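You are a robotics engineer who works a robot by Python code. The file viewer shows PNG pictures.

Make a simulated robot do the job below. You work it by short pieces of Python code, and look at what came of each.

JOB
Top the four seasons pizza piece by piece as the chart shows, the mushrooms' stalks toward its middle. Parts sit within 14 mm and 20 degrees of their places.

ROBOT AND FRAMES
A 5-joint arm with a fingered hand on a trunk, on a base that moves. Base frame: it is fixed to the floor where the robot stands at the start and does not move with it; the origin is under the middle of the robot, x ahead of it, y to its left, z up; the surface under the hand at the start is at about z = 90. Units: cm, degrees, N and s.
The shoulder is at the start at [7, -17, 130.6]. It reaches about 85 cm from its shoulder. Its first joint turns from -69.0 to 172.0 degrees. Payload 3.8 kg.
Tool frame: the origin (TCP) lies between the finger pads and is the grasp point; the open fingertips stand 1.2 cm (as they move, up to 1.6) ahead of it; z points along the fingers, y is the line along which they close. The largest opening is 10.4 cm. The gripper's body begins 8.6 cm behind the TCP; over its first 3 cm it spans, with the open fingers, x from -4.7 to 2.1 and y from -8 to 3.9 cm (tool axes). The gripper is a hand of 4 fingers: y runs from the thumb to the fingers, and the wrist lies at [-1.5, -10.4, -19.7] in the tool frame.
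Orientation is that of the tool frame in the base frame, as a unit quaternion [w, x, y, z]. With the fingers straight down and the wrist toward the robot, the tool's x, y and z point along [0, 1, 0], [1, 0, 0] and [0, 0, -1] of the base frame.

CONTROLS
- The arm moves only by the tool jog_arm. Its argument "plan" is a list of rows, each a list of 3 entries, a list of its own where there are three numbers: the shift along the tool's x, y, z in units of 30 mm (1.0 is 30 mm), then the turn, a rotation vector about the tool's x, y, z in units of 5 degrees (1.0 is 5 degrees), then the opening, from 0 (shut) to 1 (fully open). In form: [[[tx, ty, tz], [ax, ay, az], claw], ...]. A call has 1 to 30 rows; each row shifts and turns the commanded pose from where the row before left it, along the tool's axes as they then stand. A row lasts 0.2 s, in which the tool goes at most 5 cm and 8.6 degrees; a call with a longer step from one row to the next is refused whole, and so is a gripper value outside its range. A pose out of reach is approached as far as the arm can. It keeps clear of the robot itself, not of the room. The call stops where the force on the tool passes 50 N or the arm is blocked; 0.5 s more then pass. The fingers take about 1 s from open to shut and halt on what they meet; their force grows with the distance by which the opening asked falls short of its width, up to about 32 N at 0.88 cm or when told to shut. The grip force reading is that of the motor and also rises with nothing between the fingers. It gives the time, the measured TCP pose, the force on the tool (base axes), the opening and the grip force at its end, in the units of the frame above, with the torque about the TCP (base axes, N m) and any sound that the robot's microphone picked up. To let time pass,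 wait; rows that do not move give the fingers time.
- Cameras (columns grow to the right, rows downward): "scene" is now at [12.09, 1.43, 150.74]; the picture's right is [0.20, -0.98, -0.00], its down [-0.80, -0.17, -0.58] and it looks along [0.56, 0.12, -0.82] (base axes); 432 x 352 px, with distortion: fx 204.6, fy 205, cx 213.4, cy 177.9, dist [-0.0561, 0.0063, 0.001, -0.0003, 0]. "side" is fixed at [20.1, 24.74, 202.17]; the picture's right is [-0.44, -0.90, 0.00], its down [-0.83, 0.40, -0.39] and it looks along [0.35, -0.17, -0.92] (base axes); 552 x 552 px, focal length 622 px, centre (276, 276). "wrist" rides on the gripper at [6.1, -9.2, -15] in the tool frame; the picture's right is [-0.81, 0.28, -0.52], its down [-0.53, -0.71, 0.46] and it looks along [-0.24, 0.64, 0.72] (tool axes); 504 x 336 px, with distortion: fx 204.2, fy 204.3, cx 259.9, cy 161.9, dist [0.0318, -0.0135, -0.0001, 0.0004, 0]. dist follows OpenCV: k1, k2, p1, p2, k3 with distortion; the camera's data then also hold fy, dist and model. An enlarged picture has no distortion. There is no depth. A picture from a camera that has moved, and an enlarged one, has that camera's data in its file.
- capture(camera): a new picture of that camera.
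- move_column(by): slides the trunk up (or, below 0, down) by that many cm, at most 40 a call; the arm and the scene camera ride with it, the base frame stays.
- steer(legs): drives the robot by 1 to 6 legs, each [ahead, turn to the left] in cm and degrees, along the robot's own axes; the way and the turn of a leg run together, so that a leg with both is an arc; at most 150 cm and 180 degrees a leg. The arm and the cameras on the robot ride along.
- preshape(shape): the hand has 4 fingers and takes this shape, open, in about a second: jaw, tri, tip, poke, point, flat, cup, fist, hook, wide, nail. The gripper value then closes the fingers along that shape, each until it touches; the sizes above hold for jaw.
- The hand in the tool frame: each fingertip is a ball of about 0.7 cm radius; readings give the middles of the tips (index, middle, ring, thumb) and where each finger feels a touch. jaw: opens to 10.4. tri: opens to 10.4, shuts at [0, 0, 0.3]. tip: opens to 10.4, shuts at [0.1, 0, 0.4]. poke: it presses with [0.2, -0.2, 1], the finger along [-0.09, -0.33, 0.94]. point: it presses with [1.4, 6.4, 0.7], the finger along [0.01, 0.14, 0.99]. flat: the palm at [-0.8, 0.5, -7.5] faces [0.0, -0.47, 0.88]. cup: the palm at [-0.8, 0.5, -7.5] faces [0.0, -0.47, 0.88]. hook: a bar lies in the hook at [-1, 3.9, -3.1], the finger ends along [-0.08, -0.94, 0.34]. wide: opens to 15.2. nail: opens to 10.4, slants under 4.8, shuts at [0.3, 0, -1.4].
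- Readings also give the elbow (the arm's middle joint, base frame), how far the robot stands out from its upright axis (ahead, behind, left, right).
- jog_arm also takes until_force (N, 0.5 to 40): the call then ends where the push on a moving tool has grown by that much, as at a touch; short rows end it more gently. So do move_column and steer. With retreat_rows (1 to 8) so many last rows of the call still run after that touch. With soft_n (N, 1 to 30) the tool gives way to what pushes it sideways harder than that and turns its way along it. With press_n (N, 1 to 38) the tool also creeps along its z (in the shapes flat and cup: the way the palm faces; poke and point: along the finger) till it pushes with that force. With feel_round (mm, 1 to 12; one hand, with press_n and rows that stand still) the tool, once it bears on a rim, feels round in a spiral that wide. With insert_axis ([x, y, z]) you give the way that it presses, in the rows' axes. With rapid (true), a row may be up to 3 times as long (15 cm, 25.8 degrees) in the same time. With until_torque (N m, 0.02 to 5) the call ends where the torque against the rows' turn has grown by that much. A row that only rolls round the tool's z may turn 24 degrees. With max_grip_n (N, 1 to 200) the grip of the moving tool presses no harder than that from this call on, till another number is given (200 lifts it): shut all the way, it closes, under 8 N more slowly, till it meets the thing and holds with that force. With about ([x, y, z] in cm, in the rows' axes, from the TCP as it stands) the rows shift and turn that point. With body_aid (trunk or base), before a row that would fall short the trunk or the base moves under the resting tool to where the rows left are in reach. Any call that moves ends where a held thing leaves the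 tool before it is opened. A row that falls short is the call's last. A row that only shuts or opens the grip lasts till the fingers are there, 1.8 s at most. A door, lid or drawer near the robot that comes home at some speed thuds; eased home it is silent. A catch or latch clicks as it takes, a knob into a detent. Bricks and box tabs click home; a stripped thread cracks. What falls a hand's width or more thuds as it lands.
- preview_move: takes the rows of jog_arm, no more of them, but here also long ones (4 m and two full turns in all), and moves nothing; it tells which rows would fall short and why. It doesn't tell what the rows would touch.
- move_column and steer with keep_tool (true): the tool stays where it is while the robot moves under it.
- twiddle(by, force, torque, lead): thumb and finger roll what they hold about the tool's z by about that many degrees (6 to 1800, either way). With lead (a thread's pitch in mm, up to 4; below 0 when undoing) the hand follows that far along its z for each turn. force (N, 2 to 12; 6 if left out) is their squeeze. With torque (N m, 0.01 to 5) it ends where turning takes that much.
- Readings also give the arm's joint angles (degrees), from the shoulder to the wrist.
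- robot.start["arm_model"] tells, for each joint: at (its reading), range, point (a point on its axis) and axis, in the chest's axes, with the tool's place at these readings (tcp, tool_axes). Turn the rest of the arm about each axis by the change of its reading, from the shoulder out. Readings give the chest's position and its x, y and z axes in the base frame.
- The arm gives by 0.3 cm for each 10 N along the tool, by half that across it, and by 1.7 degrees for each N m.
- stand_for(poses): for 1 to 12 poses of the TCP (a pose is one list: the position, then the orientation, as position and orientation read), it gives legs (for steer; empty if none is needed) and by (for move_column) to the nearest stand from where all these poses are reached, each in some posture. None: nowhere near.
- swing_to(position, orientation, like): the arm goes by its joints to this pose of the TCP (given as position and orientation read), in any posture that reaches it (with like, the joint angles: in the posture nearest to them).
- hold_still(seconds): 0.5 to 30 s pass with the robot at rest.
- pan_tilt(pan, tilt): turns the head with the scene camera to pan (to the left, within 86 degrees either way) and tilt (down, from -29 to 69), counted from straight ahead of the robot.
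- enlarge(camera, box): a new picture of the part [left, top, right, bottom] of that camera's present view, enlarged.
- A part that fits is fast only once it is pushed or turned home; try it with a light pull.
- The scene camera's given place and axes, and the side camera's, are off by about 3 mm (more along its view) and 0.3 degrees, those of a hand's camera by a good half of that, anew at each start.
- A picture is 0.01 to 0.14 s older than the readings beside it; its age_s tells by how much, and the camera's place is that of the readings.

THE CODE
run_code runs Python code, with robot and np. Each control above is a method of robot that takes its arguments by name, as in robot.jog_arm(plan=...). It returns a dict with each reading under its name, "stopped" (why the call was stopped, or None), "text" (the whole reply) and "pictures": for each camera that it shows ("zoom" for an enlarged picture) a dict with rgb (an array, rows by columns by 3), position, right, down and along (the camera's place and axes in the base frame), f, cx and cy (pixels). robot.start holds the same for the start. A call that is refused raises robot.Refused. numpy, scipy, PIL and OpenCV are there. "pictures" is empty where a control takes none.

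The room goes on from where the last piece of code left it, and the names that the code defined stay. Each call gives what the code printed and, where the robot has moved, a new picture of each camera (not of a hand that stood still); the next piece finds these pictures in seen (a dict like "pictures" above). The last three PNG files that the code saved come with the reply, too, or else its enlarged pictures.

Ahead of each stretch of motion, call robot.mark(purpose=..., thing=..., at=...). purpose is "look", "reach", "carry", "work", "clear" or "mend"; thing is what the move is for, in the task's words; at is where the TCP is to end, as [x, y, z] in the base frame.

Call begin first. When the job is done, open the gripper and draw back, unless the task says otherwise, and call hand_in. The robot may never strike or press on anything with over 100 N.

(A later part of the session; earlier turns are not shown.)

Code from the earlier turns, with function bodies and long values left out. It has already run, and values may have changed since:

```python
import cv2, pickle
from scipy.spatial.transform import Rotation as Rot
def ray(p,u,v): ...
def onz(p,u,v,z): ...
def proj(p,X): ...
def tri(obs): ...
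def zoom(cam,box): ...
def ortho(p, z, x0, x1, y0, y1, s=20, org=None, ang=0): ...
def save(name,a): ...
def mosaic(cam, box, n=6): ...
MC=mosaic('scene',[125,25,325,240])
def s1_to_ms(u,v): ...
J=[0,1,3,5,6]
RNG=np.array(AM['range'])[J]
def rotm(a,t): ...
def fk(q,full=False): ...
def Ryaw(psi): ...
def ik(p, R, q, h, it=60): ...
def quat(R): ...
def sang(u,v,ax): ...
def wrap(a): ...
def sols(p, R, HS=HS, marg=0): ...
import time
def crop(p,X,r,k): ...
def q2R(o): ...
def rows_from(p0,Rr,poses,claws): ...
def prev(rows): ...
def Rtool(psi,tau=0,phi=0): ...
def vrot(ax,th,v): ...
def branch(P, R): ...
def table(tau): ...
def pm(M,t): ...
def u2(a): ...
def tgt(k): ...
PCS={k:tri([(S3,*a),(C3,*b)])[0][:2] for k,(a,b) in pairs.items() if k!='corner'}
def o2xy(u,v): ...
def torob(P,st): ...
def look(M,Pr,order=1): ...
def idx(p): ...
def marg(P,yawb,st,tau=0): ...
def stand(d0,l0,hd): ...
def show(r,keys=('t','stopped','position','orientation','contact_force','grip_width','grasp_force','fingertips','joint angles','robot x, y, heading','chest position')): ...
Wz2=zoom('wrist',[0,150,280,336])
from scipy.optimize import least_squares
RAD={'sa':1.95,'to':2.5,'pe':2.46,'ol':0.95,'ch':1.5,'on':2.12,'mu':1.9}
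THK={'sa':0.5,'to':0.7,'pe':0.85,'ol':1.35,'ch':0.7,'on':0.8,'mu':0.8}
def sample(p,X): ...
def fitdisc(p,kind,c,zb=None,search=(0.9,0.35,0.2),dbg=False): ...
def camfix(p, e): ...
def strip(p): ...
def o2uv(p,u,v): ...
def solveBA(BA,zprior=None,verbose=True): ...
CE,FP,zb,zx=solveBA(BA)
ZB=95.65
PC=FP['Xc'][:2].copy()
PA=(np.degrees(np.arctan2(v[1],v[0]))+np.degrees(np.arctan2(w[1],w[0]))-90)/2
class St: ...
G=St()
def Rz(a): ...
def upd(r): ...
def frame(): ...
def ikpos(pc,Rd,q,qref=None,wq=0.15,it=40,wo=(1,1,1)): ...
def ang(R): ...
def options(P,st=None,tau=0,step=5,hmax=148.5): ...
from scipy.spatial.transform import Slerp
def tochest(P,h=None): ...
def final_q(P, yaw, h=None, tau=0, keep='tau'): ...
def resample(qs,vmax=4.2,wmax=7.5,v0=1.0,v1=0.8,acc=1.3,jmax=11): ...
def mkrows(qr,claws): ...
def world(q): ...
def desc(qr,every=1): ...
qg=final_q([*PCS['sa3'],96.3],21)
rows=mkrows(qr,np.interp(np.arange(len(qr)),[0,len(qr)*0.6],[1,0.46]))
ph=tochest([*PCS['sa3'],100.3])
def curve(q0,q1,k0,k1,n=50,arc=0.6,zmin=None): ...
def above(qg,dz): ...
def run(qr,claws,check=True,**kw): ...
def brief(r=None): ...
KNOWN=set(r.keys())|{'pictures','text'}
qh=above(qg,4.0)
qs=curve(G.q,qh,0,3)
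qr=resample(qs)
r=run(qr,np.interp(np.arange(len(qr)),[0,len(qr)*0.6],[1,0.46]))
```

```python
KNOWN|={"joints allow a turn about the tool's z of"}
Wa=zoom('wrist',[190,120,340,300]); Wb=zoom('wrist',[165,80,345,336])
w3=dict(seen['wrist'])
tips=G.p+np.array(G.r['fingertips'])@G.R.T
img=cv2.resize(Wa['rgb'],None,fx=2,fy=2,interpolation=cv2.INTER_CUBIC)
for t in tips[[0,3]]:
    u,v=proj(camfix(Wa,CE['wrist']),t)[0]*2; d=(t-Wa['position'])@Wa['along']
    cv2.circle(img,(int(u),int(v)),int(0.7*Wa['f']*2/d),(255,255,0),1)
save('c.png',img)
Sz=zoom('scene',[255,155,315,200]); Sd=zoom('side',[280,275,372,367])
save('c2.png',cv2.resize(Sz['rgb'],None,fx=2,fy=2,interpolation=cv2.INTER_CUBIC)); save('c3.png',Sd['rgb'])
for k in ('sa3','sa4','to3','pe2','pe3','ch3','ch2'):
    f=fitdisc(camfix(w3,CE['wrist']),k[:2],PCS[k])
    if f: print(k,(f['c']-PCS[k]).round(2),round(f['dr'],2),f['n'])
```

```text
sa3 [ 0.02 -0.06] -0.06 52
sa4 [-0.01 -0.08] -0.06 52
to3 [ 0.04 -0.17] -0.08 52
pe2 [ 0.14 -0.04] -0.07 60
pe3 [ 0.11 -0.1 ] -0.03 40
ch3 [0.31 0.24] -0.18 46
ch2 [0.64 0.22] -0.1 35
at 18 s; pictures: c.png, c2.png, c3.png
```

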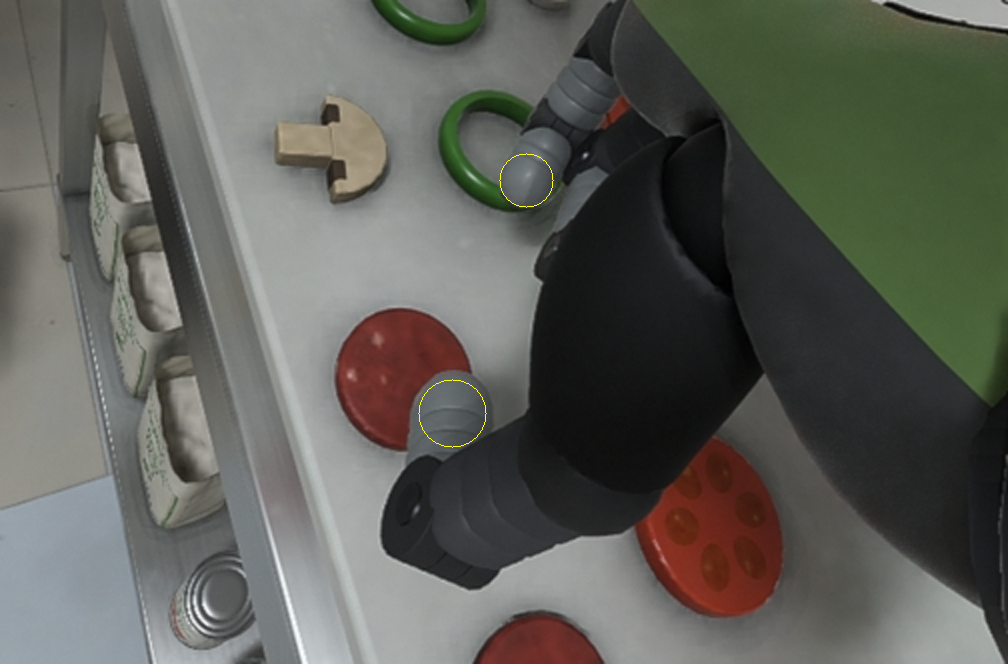

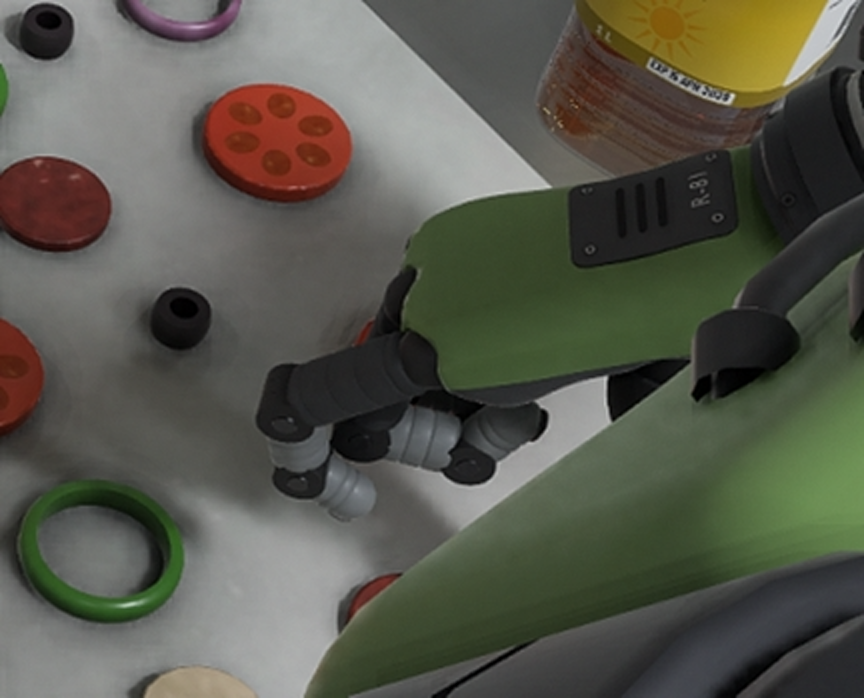

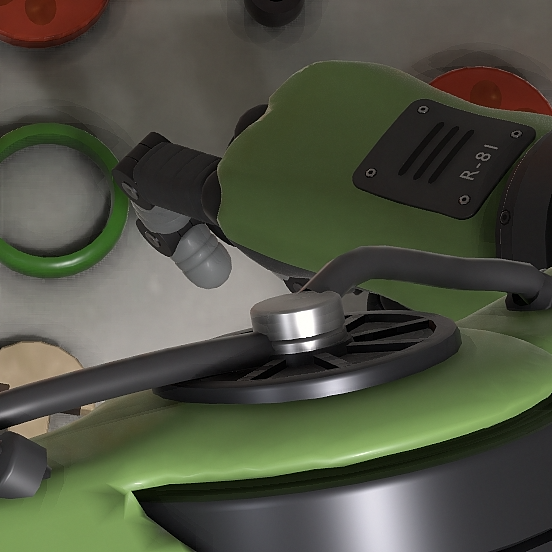

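```python
print('model err',(G.p-world(G.q)[0]).round(2),(G.p-world(G.qc)[0]).round(2))
def tcp_for(mid,yaw,tau,off):
    return np.array(mid,float)-Rtool(yaw,tau)@np.array(off)
def solve_mid(mid,yaw,tau,off,h=None,keep='tau',cor=None):
    cor=G.cor if cor is None else cor
    for _ in range(3):
        q=final_q(tcp_for(mid,yaw,tau,off)-cor,yaw,h,tau,keep); R=world(q)[1]
        yaw2=np.degrees(np.arctan2(R[1,1],R[0,1])); tau2=np.degrees(np.arctan2(R[2,0],-R[2,2]))
        if keep=='tau': yaw=yaw2
        else: tau=tau2
    return q
def line(qg,dzs,q0=None):
    # rows on the vertical through the goal; blends out the start's offset
    q0=(G.q if G.qc is None else G.qc) if q0 is None else q0
    p0,Ra=fk(q0); pg,Rg=fk(qg); H=p0[2]-pg[2]; out=[]
    for dz in dzs:
        s=np.clip(dz/H,-1,1); sx=np.clip((dz-0.9)/max(H-0.9,.1),0,1)**2
        ql=qg+(q0-qg)*s; P=pg+np.r_[(p0-pg)[:2]*sx,dz]
        out.append(ikpos(P,fk(ql)[1],ql,ql,wq=.25))
    return np.array(out)
G.cor=G.p-world(G.qc)[0]
NOFF=[0.13,-0.03,-1.4]
qg=solve_mid([*(PCS['sa3']+[0,-.04]),ZB+0.7],15,0,NOFF); print(qg,world(qg)[0],ang(world(qg)[1]))
H=fk(G.qc)[0][2]-fk(qg)[0][2]
dzs=list(np.arange(H-.5,0.6,-0.5))+list(np.arange(0.5,-0.61,-0.1))
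qr=line(qg,dzs); desc(qr,3)
r=run(qr,0.46,until_force=2.5); print(r['text']); brief()
```

```text
model err [ 0.08 -0.07 -0.15] [ 0.2   0.1  -0.11]
[-56.57314118  67.2090712   58.15538099  39.51067123  57.58564271] [45.44113991  1.96306791 95.05924024] [14.9 -0.  -0. ]
[45.5  2.2 99.8] [24.7  6.8 -1.5] [-61.  74.  53.  56.  59.]
[45.5  2.  98.3] [21.7  4.7 -1. ] [-59.  72.  55.  51.  59.]
[45.4  2.  96.8] [18.6  2.5 -0.6] [-58.  70.  56.  46.  58.]
[45.4  2.  95.6] [16.   0.7 -0.2] [-57.  68.  58.  41.  58.]
[45.4  2.  95.3] [15.3  0.3 -0.1] [-57.  68.  58.  40.  58.]
[45.4  2.  95. ] [14.6 -0.1  0. ] [-56.  67.  58.  39.  58.]
[45.4  2.  94.7] [14.  -0.6  0.1] [-56.  67.  59.  38.  57.]
[45.4  2.  94.5] [13.5 -0.9  0.2] [-56.  66.  59.  37.  57.]
t: 22.4
position: [45.5, 1.91, 94.98]
orientation: [-0.001, 0.612, 0.791, 0.001]
contact_force: [0.4, 0.6, 2.0]
moment: [-0.02, 0.02, -0.04]
grip_width: 4.75
grasp_force: 0.1
shape: nail
fingertips: [[0.15, 3.08, -1.4], [-0.89, -0.43, -4.71], [-2.51, -0.79, -5.5], [0.11, -3.15, -1.42]]
touch: [-, -, -, [-0.33, -2.57, -0.67]]
joint angles: [-56.5, 67.3, 0.0, 58.2, 0.0, 39.4, 57.9]
elbow: [28.02, 13.58, 137.4]
joints allow a turn about the tool's z of: [0.0, 0.0]
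trunk travel left (down, up): [-92.3, 1.7]
robot x, y, heading: [27.84, 61.85, 3.1]
stands out: [27.2, 27.2, 30.9, 69.8]
chest position: [28.05, 61.88, 146.93]
chest axes: [[0.9986, 0.0524, 0.0002], [-0.0524, 0.9986, -0.0001], [-0.0002, 0.0001, 1.0]]
head pan, tilt: [-52.1, 51.9]
stopped in row 18: the force on the tool changed by as much as was asked; the commanded pose now lies on the row's line, as far along as the tool got
t 22.4 stop stopped in row 18: the force on the tool changed by as much as was asked; the commanded pose now lies on the row's line, as far along as the tool got p [45.5, 1.91, 94.98] ang [14.5  0.2 -0. ] F [0.4, 0.6, 2.0] w 4.75 gf 0.1 tips [0.15, 3.08, -1.4] [0.11, -3.15, -1.42] h 147.0
    touch [None, None, None, [-0.33, -2.57, -0.67]]
    stopped in row 18 the force on the tool changed by as much as was asked; the commanded pose now lies on the row's line, as far along as the tool got
at 22 s; pictures: scene, wrist, side
```

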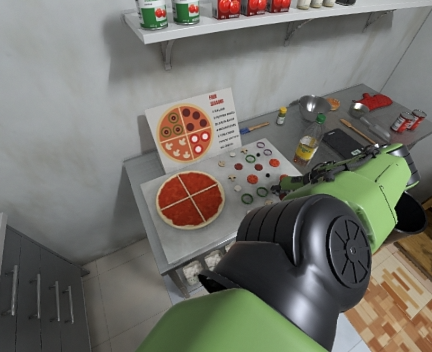

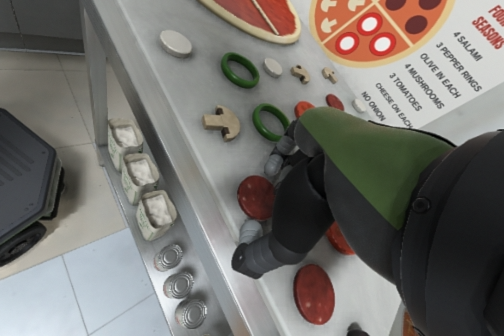

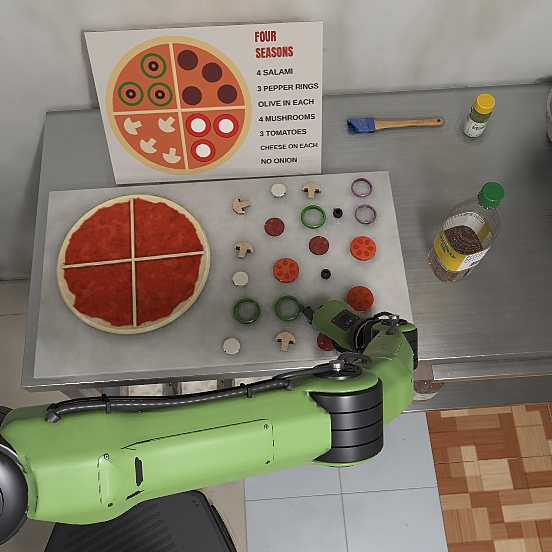

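```python
KNOWN|={'stopped in row 18'}
def wz(name='c.png',box=(205,135,325,275),k=2):
    z=zoom('wrist',box); save(name,cv2.resize(z['rgb'],None,fx=k,fy=k,interpolation=cv2.INTER_CUBIC)); return z
z=wz('c.png')
f=fitdisc(camfix(z,CE['wrist']),'sa',PCS['sa3']); print(f, G.R.T@(np.r_[f['c'],ZB+.25]-G.p))
r=upd(robot.jog_arm(plan=[[[0,0,0],[0,0,0],0]],max_grip_n=5,press_n=3)); print(r['text']); G.qc=None
z=wz('c2.png')
```

```text
{'c': array([45.41347238,  2.25355056]), 'dr': np.float64(-0.04524041847316541), 'n': 52, 'z': 95.9, 'uv': array([237.73936735, 147.03442526])} [ 0.35685026  0.00283215 -0.91900157]
t: 24.4
position: [45.54, 1.88, 94.77]
orientation: [0.004, 0.615, 0.789, -0.002]
contact_force: [-0.2, -1.9, 4.3]
moment: [0.02, 0.01, -0.01]
grip_width: 3.41
grasp_force: 4.7
shape: nail
fingertips: [[0.26, 2.38, -1.35], [-0.9, -0.27, -5.67], [-2.49, -0.58, -6.41], [0.17, -2.55, -1.5]]
touch: [[0.28, 1.93, -1.23], -, -, [0.11, -2.01, -1.09]]
joint angles: [-56.2, 66.8, 0.0, 58.5, 0.0, 38.4, 57.5]
elbow: [27.89, 13.77, 137.0]
joints allow a turn about the tool's z of: [0.0, 0.0]
trunk travel left (down, up): [-92.3, 1.7]
robot x, y, heading: [27.84, 61.85, 3.1]
stands out: [27.2, 27.2, 30.9, 69.5]
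chest position: [28.03, 61.91, 147.16]
chest axes: [[0.9986, 0.0523, 0.0002], [-0.0523, 0.9986, 0.0], [-0.0002, 0.0, 1.0]]
head pan, tilt: [-52.1, 51.9]
at 24 s; pictures: scene, wrist, side, c.png, c2.png
```

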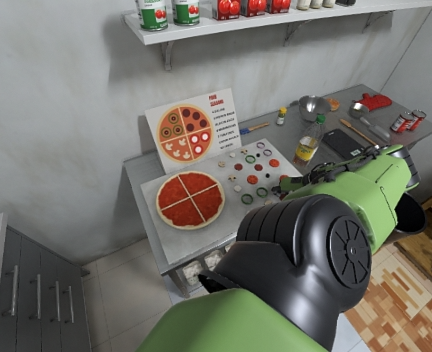

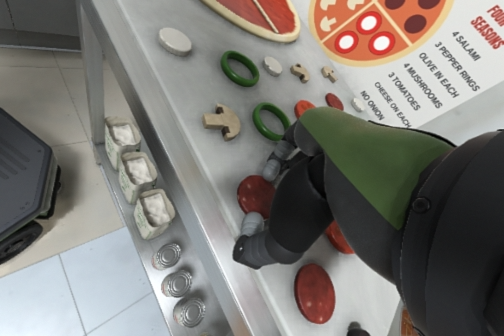

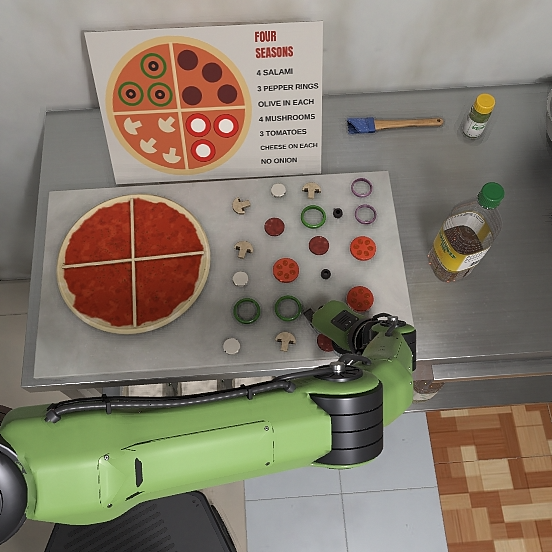

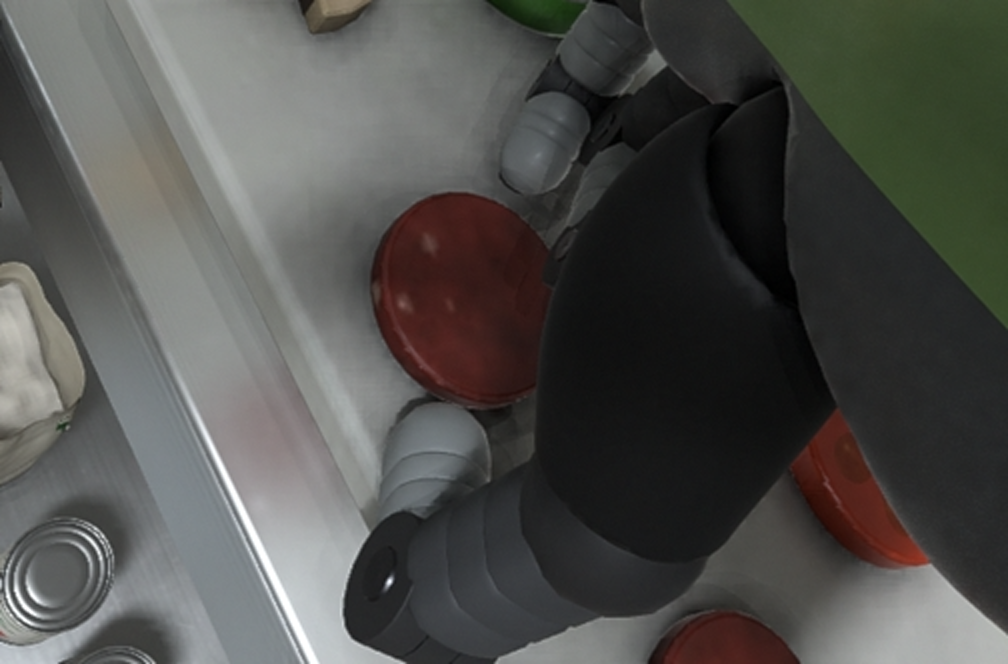

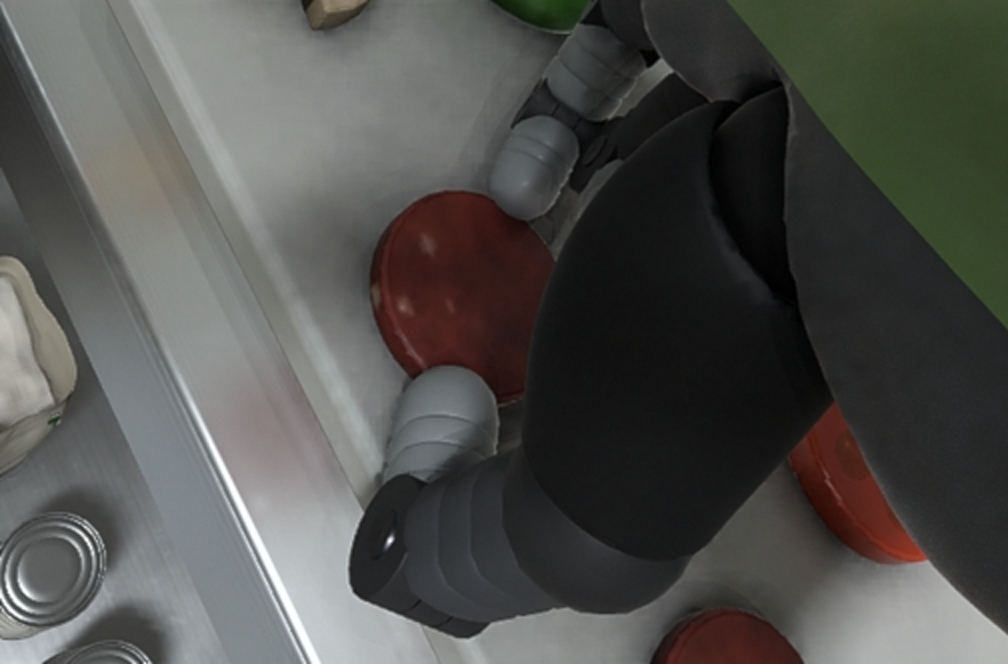

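```python
KNOWN|={'touch'}
z=zoom('wrist',[195,0,305,60]); save('c.png',cv2.resize(z['rgb'],None,fx=2,fy=2,interpolation=cv2.INTER_CUBIC))
save('c2.png',cv2.resize(Wz2['rgb'][110:336,0:420],None,fx=3,fy=3,interpolation=cv2.INTER_CUBIC))
save('c3.png',crop(MC,[70,24,96.3],150,3))
```

```text
at 24 s; pictures: c.png, c2.png, c3.png
```

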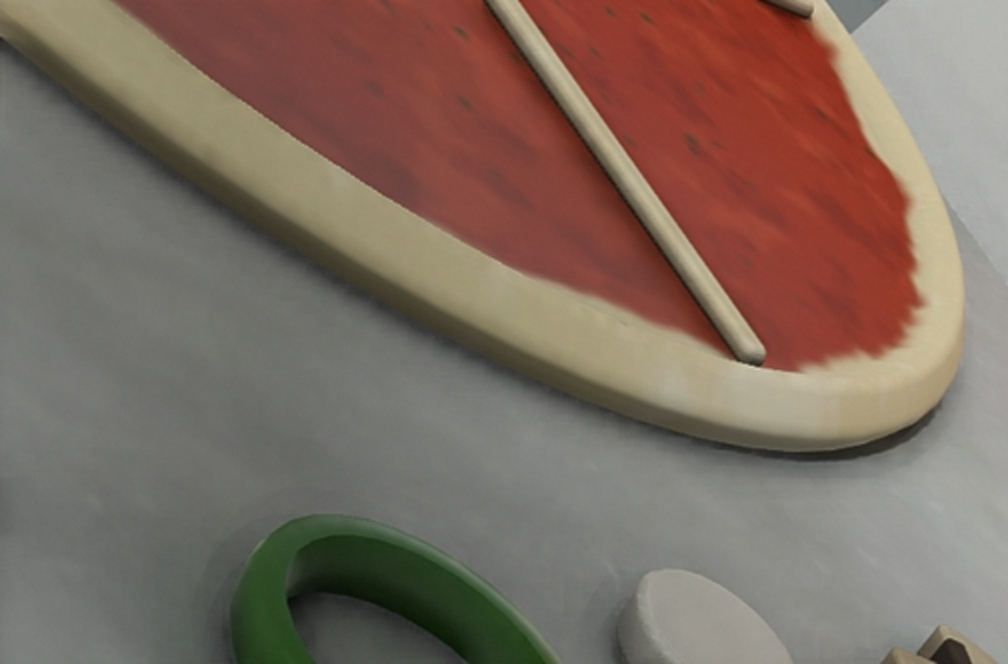

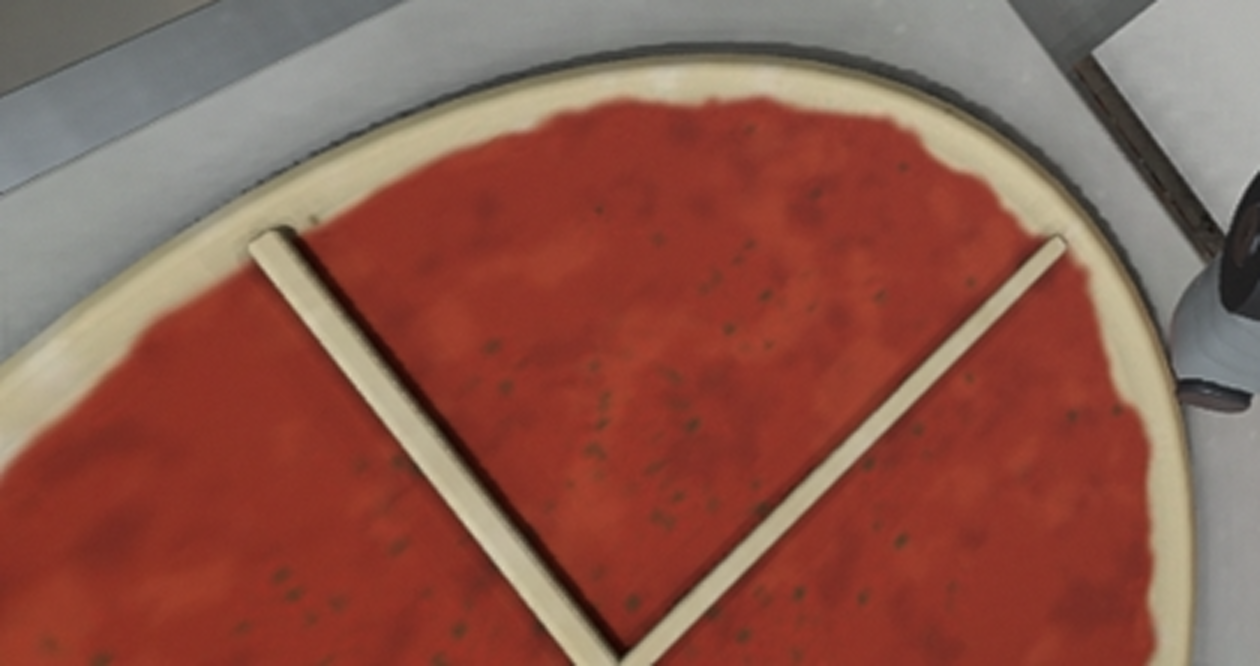

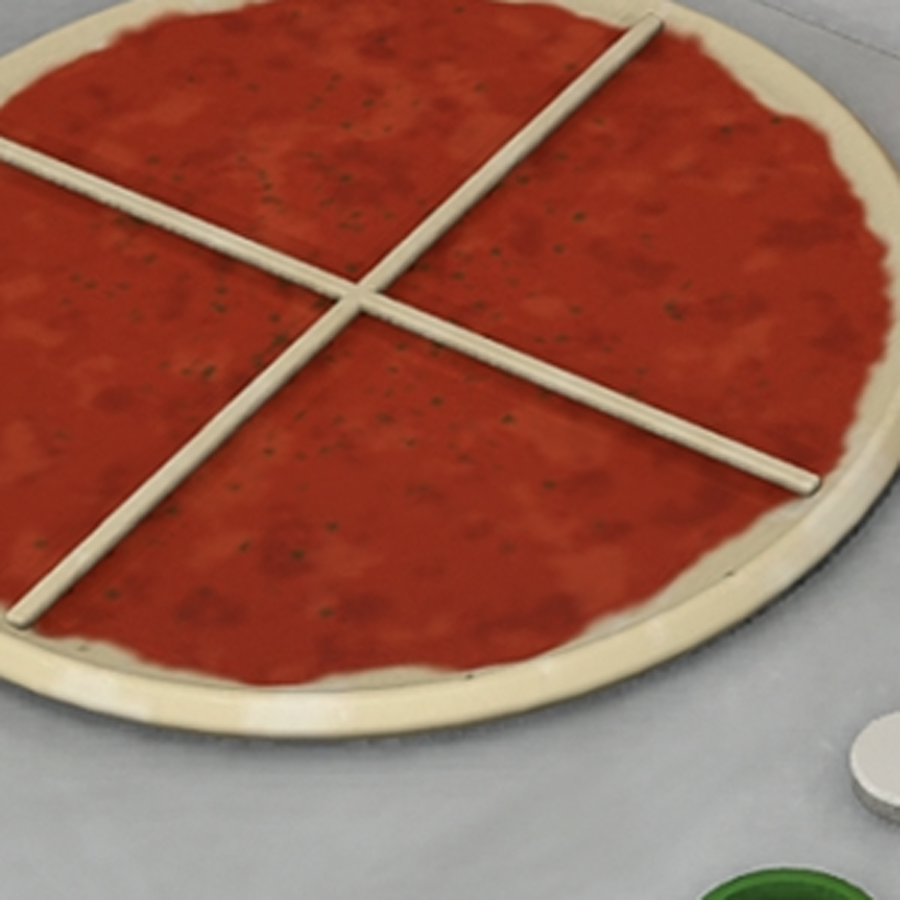

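```python
ZS=96.25
PLACED={}
def topiz(XY):
    D=XY-PC; return D@u2(PA-90), D@u2(PA)
def hfield(XY,placed):
    u,w=topiz(XY); rr=np.hypot(u,w)
    H=np.where((np.abs(u)<.33)|(np.abs(w)<.33),0.38,0.); H=np.where(rr>13.2,0.45,H)
    for kind,c,z0 in placed:
        d=np.linalg.norm(XY-c,axis=-1); m=d<RAD[kind]+.05
        if kind=='pe': m&=d>1.85
        H=np.where(m,np.maximum(H,z0+THK[kind]),H)
    return H
def finger_pts(R,open_=0.5,slant=True):
    P=[]
    g=np.array([(a,b) for a in np.arange(-.9,.91,.1) for b in np.arange(-.9,.91,.1)])
    for o in (0,open_):
        for s in np.arange(0,2.4,.3):
            cy=R+(.55 if slant else .7)+o+s*(.75 if slant else .2); cz=.72+s*(.66 if slant else .98); rad=.72+.08*s
            m=np.hypot(*g.T)<rad; gg=g[m]
            P.append(np.c_[gg[:,0],cy+gg[:,1],cz-np.sqrt(rad**2-(gg**2).sum(1))])
        if slant: P.append(np.array([(x,R+o+y,0.05+.5*y) for x in(-.45,0,.45) for y in (0,.3,.6)]))
    P=np.vstack(P); return np.vstack([P,P*[1,-1,1]])
def need(c,kind,yaw,placed,slant=True,open_=0.5):
    P=finger_pts(RAD[kind],open_,slant); XY=c+P[:,:1]*u2(yaw+90)+P[:,1:2]*u2(yaw)
    return max(0,(hfield(XY,placed)-P[:,2]).max())
ys=np.arange(-20,121,10); print('yaw ',' '.join(f'{y:4d}' for y in ys))
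for k in ('S1','S2','S3','S4'):
    for nm,pl in (('none',[]),('all',[('sa',tgt(j),0) for j in('S1','S2','S3','S4') if j!=k])):
        print(k,nm,' '.join(f'{need(tgt(k),"sa",y,pl):4.2f}' for y in ys))
for k in ('sa1','sa2','sa4'): print(k,' '.join(f'{a:.0f}:{h:.1f}' for a,h,q in options([*PCS[k],94.95])))
for k in ('S1','S2','S3','S4'): print(k,' '.join(f'{a:.0f}:{h:.1f}' for a,h,q in options([*tgt(k),95.7])))
```

```text
yaw   -20  -10    0   10   20   30   40   50   60   70   80   90  100  110  120
S1 none 0.42 0.38 0.25 0.00 0.01 0.32 0.38 0.38 0.38 0.38 0.38 0.38 0.38 0.34 0.39
S1 all 0.42 0.38 0.25 0.00 0.23 0.43 0.47 0.43 0.38 0.38 0.38 0.38 0.38 0.34 0.39
S2 none 0.02 0.00 0.00 0.00 0.00 0.00 0.00 0.00 0.00 0.00 0.25 0.38 0.42 0.44 0.44
S2 all 0.02 0.13 0.43 0.47 0.43 0.43 0.47 0.43 0.19 0.00 0.25 0.38 0.42 0.44 0.44
S3 none 0.38 0.38 0.38 0.38 0.32 0.32 0.38 0.38 0.38 0.38 0.38 0.38 0.38 0.32 0.32
S3 all 0.38 0.38 0.38 0.38 0.32 0.32 0.38 0.38 0.38 0.38 0.38 0.38 0.38 0.32 0.32
S4 none 0.38 0.38 0.38 0.38 0.34 0.08 0.00 0.21 0.38 0.42 0.44 0.44 0.44 0.39 0.32
S4 all 0.38 0.38 0.43 0.47 0.43 0.23 0.00 0.21 0.38 0.42 0.44 0.44 0.44 0.39 0.32
sa1 -27:136.5 -22:136.0 -17:135.6 -12:135.1 -7:134.5 -2:133.8 3:133.0 8:132.1 13:131.1 18:129.9 23:128.6 28:127.1 33:125.5 38:123.6 43:121.4 48:118.9 53:115.4
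sa2 -37:138.9 -32:138.7 -27:138.4 -22:138.0 -17:137.5 -12:136.9 -7:136.1 -2:135.2 3:134.1 8:132.9 13:131.5 18:130.0 23:128.2 28:126.3 33:124.0 38:121.2 43:117.1
sa4 -17:148.3 -12:147.2 -7:146.0 -2:144.8 3:143.5 8:142.2 13:140.8 18:139.4 23:138.0 28:136.5 33:135.1 38:133.6
S1 -12:132.3 -7:130.4 -2:128.9 3:127.6 8:126.5 13:125.3 18:124.2 23:123.0 28:121.7 33:120.2 38:118.5 43:116.5 48:113.9 53:110.1
S2 -12:133.3 -7:132.3 -2:131.4 3:130.7 8:130.0 13:129.4 18:128.6 23:127.9 28:127.0 33:126.0 38:124.9 43:123.7 48:122.4 53:120.9 58:119.1 63:117.2 68:114.9 73:111.8
S3 -12:134.1 -7:133.1 -2:132.4 3:131.8 8:131.4 13:131.0 18:130.6 23:130.2 28:129.7 33:129.2 38:128.6 43:127.8 48:127.1 53:126.2 58:125.2 63:124.2 68:123.1 73:122.0 78:120.9 83:119.8 88:118.7 93:117.9 98:117.2 103:117.0 108:117.3 113:118.1 118:119.4 123:121.0
S4 -17:136.1 -12:135.5 -7:135.1 -2:134.8 3:134.5 8:134.2 13:133.9 18:133.5 23:133.0 28:132.5 33:131.9 38:131.2 43:130.4 48:129.6 53:128.7 58:127.8 63:126.9 68:125.9 73:125.0 78:124.1 83:123.3 88:122.6 93:122.2 98:122.0 103:122.0 108:122.4
at 24 s; pictures: none, as the robot has not moved
```

```python
KEYT='fingertips at the last pose, as now bent (base frame)'
def cmdpose():
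    tips=np.array(G.r['fingertips']); A=[];B=[]
    for t in ([33.3,0,0],[-33.3,0,0],[0,33.3,0],[0,-33.3,0]):
        f=np.array(robot.preview_move(plan=[[t,[0,0,0],0.4]])[KEYT]); A+=list(tips+3*np.array(t)); B+=list(f)
    A,B=np.array(A),np.array(B); a,b=A.mean(0),B.mean(0)
    R=Rot.align_vectors(B-b,A-a)[0].as_matrix(); return b-R@a,R
t0=time.time(); pc,Rc=cmdpose(); print(time.time()-t0,pc.round(2),ang(Rc),G.p,ang(G.R))
for L in G.log:
    q=np.array(L['joint angles'])[J]; p,R=fk(q); st=L['robot x, y, heading']; h=148.7-L['trunk travel left (down, up)'][1]
    e1=np.array(L['position'])-(np.array([st[0],st[1],h])+Rz(st[2])@p)
    e2=np.array(L['position'])-(np.array(L['chest position'])+np.array(L['chest axes']).T@p)
    print(e1.round(2),e2.round(2),np.degrees(Rot.from_matrix(q2R(L['orientation'])@(Rz(st[2])@R).T).as_rotvec()).round(2))
```

```text
3.2067933082580566 [45.55  1.91 94.81] [14.3 -0.3 -0. ] [45.54  1.88 94.77] [14.1 -0.5 -0.1]
[ 0.18 -0.16 -0.01] [ 0.11 -0.04 -0.01] [-0.04 -0.08 -0.14]
[ 0.08 -0.07 -0.15] [ 0.08 -0.03 -0.01] [-0.16 -0.16 -0.11]
[-0.08 -0.04 -0.12] [-0.19 -0.03 -0.06] [ 0.08  0.03 -0.12]
[-0.   -0.1  -0.02] [-0.09 -0.13 -0.18] [-0.06 -0.12 -0.08]
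at 24 s; pictures: scene, wrist, side
```

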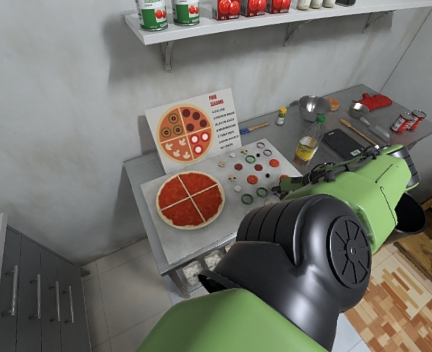

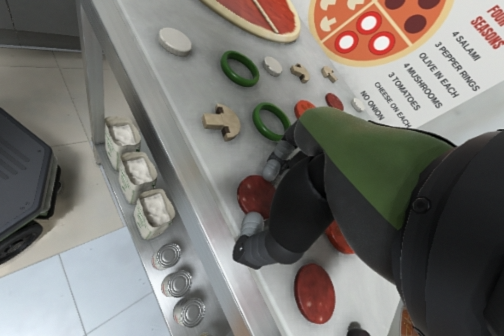

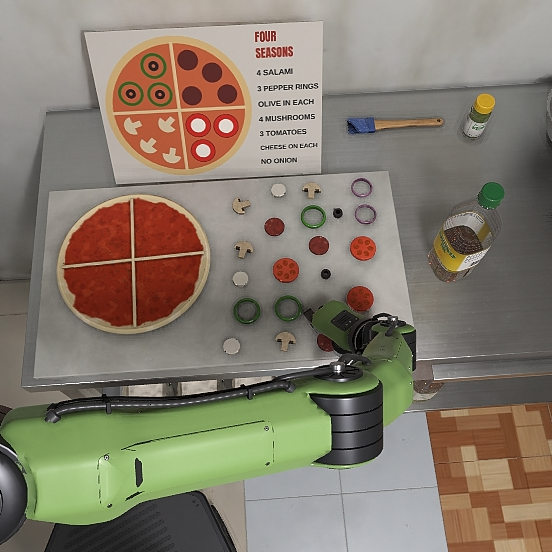

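```python
G.i0=0
def upd(r):
    G.r=r; G.p=np.array(r['position']); G.R=q2R(r['orientation']); G.q=np.array(r['joint angles'])[J]
    if G.log and G.log[-1]['robot x, y, heading']!=r['robot x, y, heading']: 
        if np.abs(np.array(G.log[-1]['robot x, y, heading'])-r['robot x, y, heading']).max()>0.35: G.i0=len(G.log)
    G.log.append({k:v for k,v in r.items() if k not in('pictures','text')})
    Ls=G.log[G.i0:]
    xy=np.mean([L['chest position'][:2] for L in Ls]+[r['robot x, y, heading'][:2]],0)
    hd=np.mean([np.degrees(np.arctan2(L['chest axes'][0][1],L['chest axes'][0][0])) for L in Ls[-4:]])
    G.st=np.r_[xy,hd]; G.h=148.63-r['trunk travel left (down, up)'][1]; return r
upd(G.r); print(G.st,G.h)
def run(qr,claws,check=True,**kw):
    pc,Rc=cmdpose()
    if np.isscalar(claws): claws=[claws]*len(qr)
    rows=rows_from(pc,Rc,[world(q) for q in qr],claws)
    assert len(rows)<=30,len(rows)
    if check:
        t=robot.preview_move(plan=rows)['text']
        if not t.startswith('every row'): raise RuntimeError(t)
    r=robot.jog_arm(plan=rows,**kw); upd(r)
    G.qc=None if r['stopped'] else np.array(qr[-1])
    if G.qc is not None: G.err=G.p-world(G.qc)[0]
    return r
def qnow(): return G.q if G.qc is None else G.qc
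def column(by,**kw):
    r=upd(robot.move_column(by=float(by),**kw)); return r
G.cor=np.zeros(3)
HOFF=[0.25,-0.03,-0.8]   # underside of the held slice, tool frame
h2=135.0
qp=solve_mid([*tgt('S4'),ZS+0.4],-5,0,HOFF,h=h2); print(qp,world(qp)[0],ang(world(qp)[1]))
qs=curve(qnow(),qp,6,0); qr=resample(qs,v0=0.8,acc=0.9); desc(qr,2)
robot.mark(purpose='carry',thing='salami',at=[*tgt('S4'),95.8])
r=run(qr,0); brief(); print(G.err)
z=wz('c.png')
```

```text
[27.97666667 61.86666667  3.00232258] 146.93
[-54.23687311 108.68921649  99.33376283 -12.78961526 113.09324357] [ 74.67247165  17.23623767 107.77999971] [-2.5  0.  -0. ]
[45.7  2.  95.3] [14.8  0.8  0.2] [-57.  68.  58.  40.  59.]
[48.4  2.5 98.1] [16.4  6.1  0.9] [-59.  74.  59.  44.  66.]
[ 55.1   4.5 100.9] [15.2 10.   2.5] [-59.  83.  64.  41.  78.]
[ 62.2   7.8 103. ] [11.9 10.8  3.6] [-57.  91.  72.  31.  90.]
[ 68.8  12.  105.1] [6.9 8.7 2.5] [-55.  97.  83.  16.  99.]
[ 72.7  15.3 106.7] [ 1.   3.1 -0.9] [-52. 100.  95.  -3. 104.]
[ 74.2  16.8 107.5] [-2.   0.1 -0.2] [-54. 107.  99. -12. 111.]
[ 74.7  17.2 107.8] [-2.5  0.  -0. ] [-54. 109.  99. -13. 113.]
Traceback (most recent call last):
  File "code34", line 34, in <module>
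    r=run(qr,0); brief(); print(G.err)
  File "code34", line 20, in run
    if not t.startswith('every row'): raise RuntimeError(t)
                                      ^^^^^^^^^^^^^^^^^^^^^
RuntimeError: would fall short: row 9, 10, 11, 13 (row 9: the arm can't take that pose from this posture; short by 1.1 cm and 1.0 degrees; another posture of the arm reaches the last pose; with body_aid the robot looks for a place from which the rows are in reach)
fingertips at the last pose, as now bent (base frame): [[77.1, 17.4, 109.2], [74.3, 16.4, 113.5], [74.0, 14.8, 114.2], [72.2, 17.6, 109.3]]
at 24 s; pictures: scene, wrist, side
```

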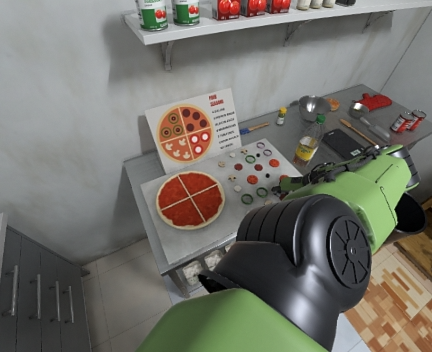

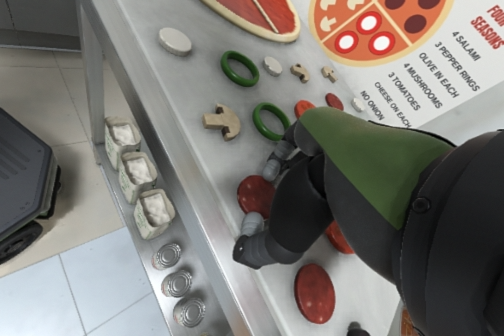

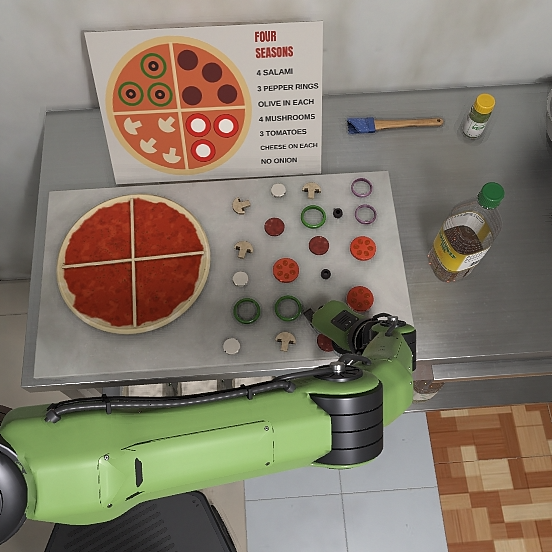

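```python
def smin(q):
    pp,RR,pts_,axs=fk(q,True); Jm=np.vstack([np.cross(axs,pp-pts_).T,20*axs.T]); return np.linalg.svd(Jm)[1][-1]
for i,q in enumerate(qr): print(i+1,q.round(1),round(smin(q),2))
pc,Rc=cmdpose()
def pv(qr,claw=0):
    rows=rows_from(pc,Rc,[world(q) for q in qr],[claw]*len(qr)); return robot.preview_move(plan=rows)['text'].split('\n')[0][:170]
for arc in (0.6,0.8,1.0):
    for vm in (4.2,2.5):
        q_=resample(curve(qnow(),qp,6,0,arc=arc),v0=.8,acc=.9,vmax=vm); print(arc,vm,len(q_),round(min(smin(q) for q in q_),2),pv(q_))
```

```text
1 [-57.   68.   58.2  40.   58.7] 9.38
2 [-58.3  70.7  58.1  42.8  61.9] 9.92
3 [-59.1  74.3  58.9  44.2  66.4] 10.53
4 [-59.3  78.4  61.   43.5  72. ] 11.07
5 [-59.1  82.8  64.2  40.8  78.2] 11.46
6 [-58.4  86.8  67.9  36.7  84.1] 11.63
7 [-57.4  90.6  72.2  31.4  89.5] 11.57
8 [-56.1  94.   77.1  24.7  94.6] 11.27
9 [-54.5  97.1  83.   16.2  99.2] 10.21
10 [-52.7  99.3  89.6   5.7 102.5] 8.92
11 [-51.7 100.4  94.5  -3.2 103.9] 7.92
12 [-52.5 103.1  97.6  -9.5 106.8] 7.3
13 [-53.8 107.   98.8 -11.8 111.1] 7.29
14 [-54.2 108.7  99.3 -12.8 113.1] 7.34
0.6 4.2 14 7.29 would fall short: row 9, 10, 11, 13 (row 9: the arm can't take that pose from this posture; short by 1.1 cm and 1.0 degrees; another posture of the arm reaches the last p
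0.6 2.5 17 7.28 every row is in reach
0.8 4.2 14 7.32 would fall short: row 9, 11, 12, 14 (row 9: the arm can't take that pose from this posture; short by 1.0 cm and 1.0 degrees; another posture of the arm reaches the last p
0.8 2.5 17 7.32 every row is in reach
1.0 4.2 14 7.34 would fall short: row 9, 11, 12, 13 (row 9: the arm can't take that pose from this posture; short by 1.0 cm and 1.0 degrees; another posture of the arm reaches the last p
1.0 2.5 18 7.34 every row is in reach
at 24 s; pictures: scene, wrist, side
```

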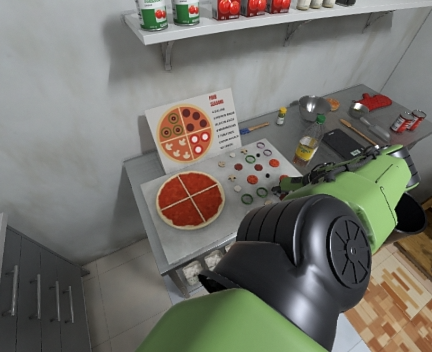

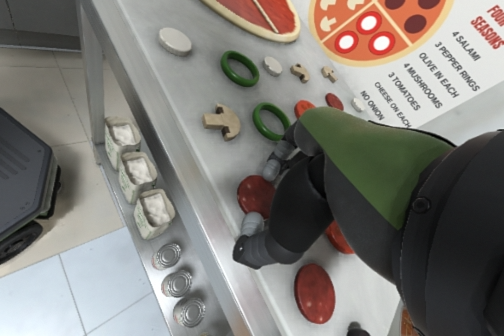

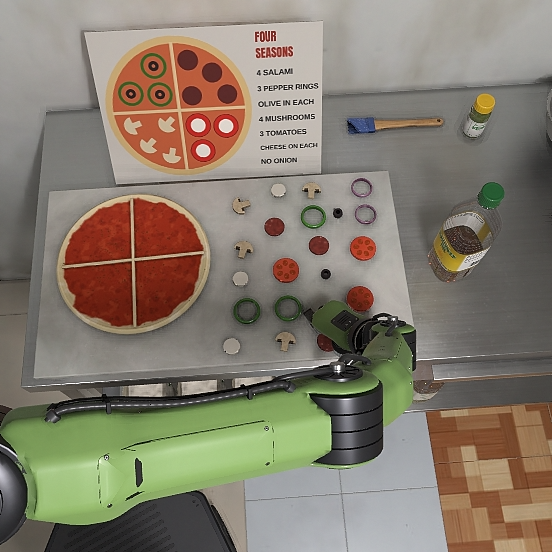

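```python
q_=resample(curve(qnow(),qp,6,0,arc=.7),v0=.8,acc=.9,vmax=2.5,jmax=7,wmax=6); print(len(q_),pv(q_))
def band(qr,i):
    out=''
    for dz in np.arange(-.8,.81,.2):
        poses=[world(q) for q in qr[:i]]; poses.append((poses[-1][0]+[0,0,dz],poses[-1][1]))
        t=robot.preview_move(plan=rows_from(pc,Rc,poses,[0]*len(poses)))['text']; out+='o' if t.startswith('every') else '.'
    return out
for i in (3,10,14,len(q_)): print(i,band(q_,i))
```

```text
18 every row is in reach
3 ...oooo..
10 ...oooo..
14 ...oooo..
18 ...oooo..
at 24 s; pictures: scene, wrist, side
```

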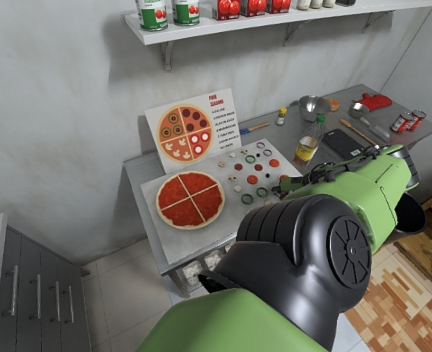

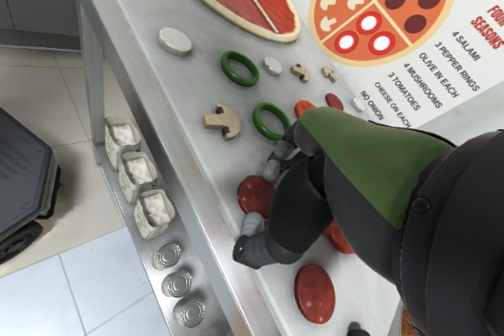

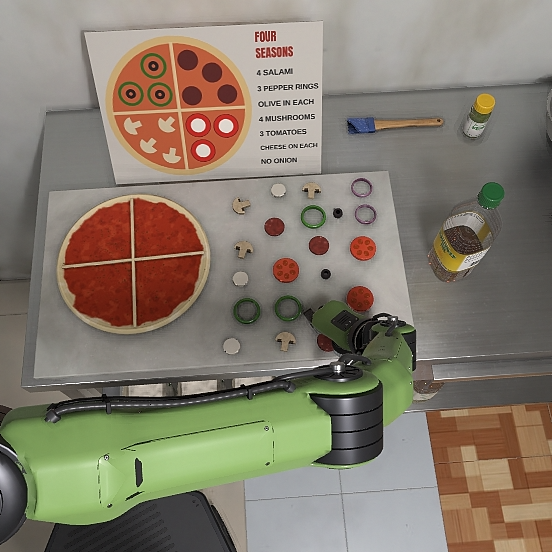

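```python
def upd(r):
    G.r=r; G.p=np.array(r['position']); G.R=q2R(r['orientation']); G.q=np.array(r['joint angles'])[J]
    if G.log and np.abs(np.array(G.log[-1]['robot x, y, heading'])-r['robot x, y, heading']).max()>0.35: G.i0=len(G.log)
    G.log.append({k:v for k,v in r.items() if k not in('pictures','text')})
    Ls=G.log[G.i0:]
    xy=np.mean([L['chest position'][:2] for L in Ls]+[r['robot x, y, heading'][:2]],0)
    hd=np.mean([np.degrees(np.arctan2(L['chest axes'][0][1],L['chest axes'][0][0])) for L in Ls[-4:]])
    G.st=np.r_[xy,hd]; G.h=148.7-r['trunk travel left (down, up)'][1]; return r
G.h=147.0
def travel(qs,clawf,pre=None,post=None,v0=0.8,v1=0.7,acc=0.9,**kw):
    # clawf: number, or function of the share of the way; pre/post: (q rows, claws)
    pc,Rc=cmdpose()
    for vm,jm,wm in ((3.8,8.5,7.5),(3.0,7,6.5),(2.5,6,6),(2.2,5,5)):
        qr=list(resample(qs,v0=v0,v1=v1,acc=acc,vmax=vm,jmax=jm,wmax=wm)); n=len(qr)
        cl=[clawf((i+1)/n) if callable(clawf) else clawf for i in range(n)]
        if pre: qr=list(pre[0])+qr; cl=list(pre[1])+cl
        if post: qr=qr+list(post[0]); cl=cl+list(post[1])
        rows=rows_from(pc,Rc,[world(q) for q in qr],cl)
        parts=[rows] if len(rows)<=30 else None
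        if parts is None: t='too many rows %d'%len(rows); break
        t=robot.preview_move(plan=rows)['text']
        if t.startswith('every row'):
            r=upd(robot.jog_arm(plan=rows,**kw)); G.qc=None if r['stopped'] else np.array(qr[-1])
            if G.qc is not None: G.err=G.p-world(G.qc)[0]
            return r
    raise RuntimeError(t)
qp=solve_mid([*tgt('S4'),ZS+0.4],-5,0,HOFF,h=h2)
robot.mark(purpose='carry',thing='salami',at=[*tgt('S4'),95.8])
r=travel(curve(qnow(),qp,6,0,arc=.7),0); brief(); print(G.err,r.get('touch'))
z=wz('c.png')
```

```text
t 26.0 stop None p [57.44, 4.75, 101.75] ang [14.   9.6  2.8] F [1.4, -0.4, 0.1] w 3.31 gf 5.3 tips [0.22, 2.31, -1.36] [0.17, -2.55, -1.5] h 147.1
    out of reach, approached as far as the arm can row 6 (row 6: the arm can't take that pose from this posture; short by 1.3 cm and 1.0 degrees)
[-17.24183358 -12.48554806  -6.19999971] [[0.3, 1.86, -1.1], None, None, [0.08, -2.02, -0.77]]
at 26 s; pictures: scene, wrist, side, c.png
```

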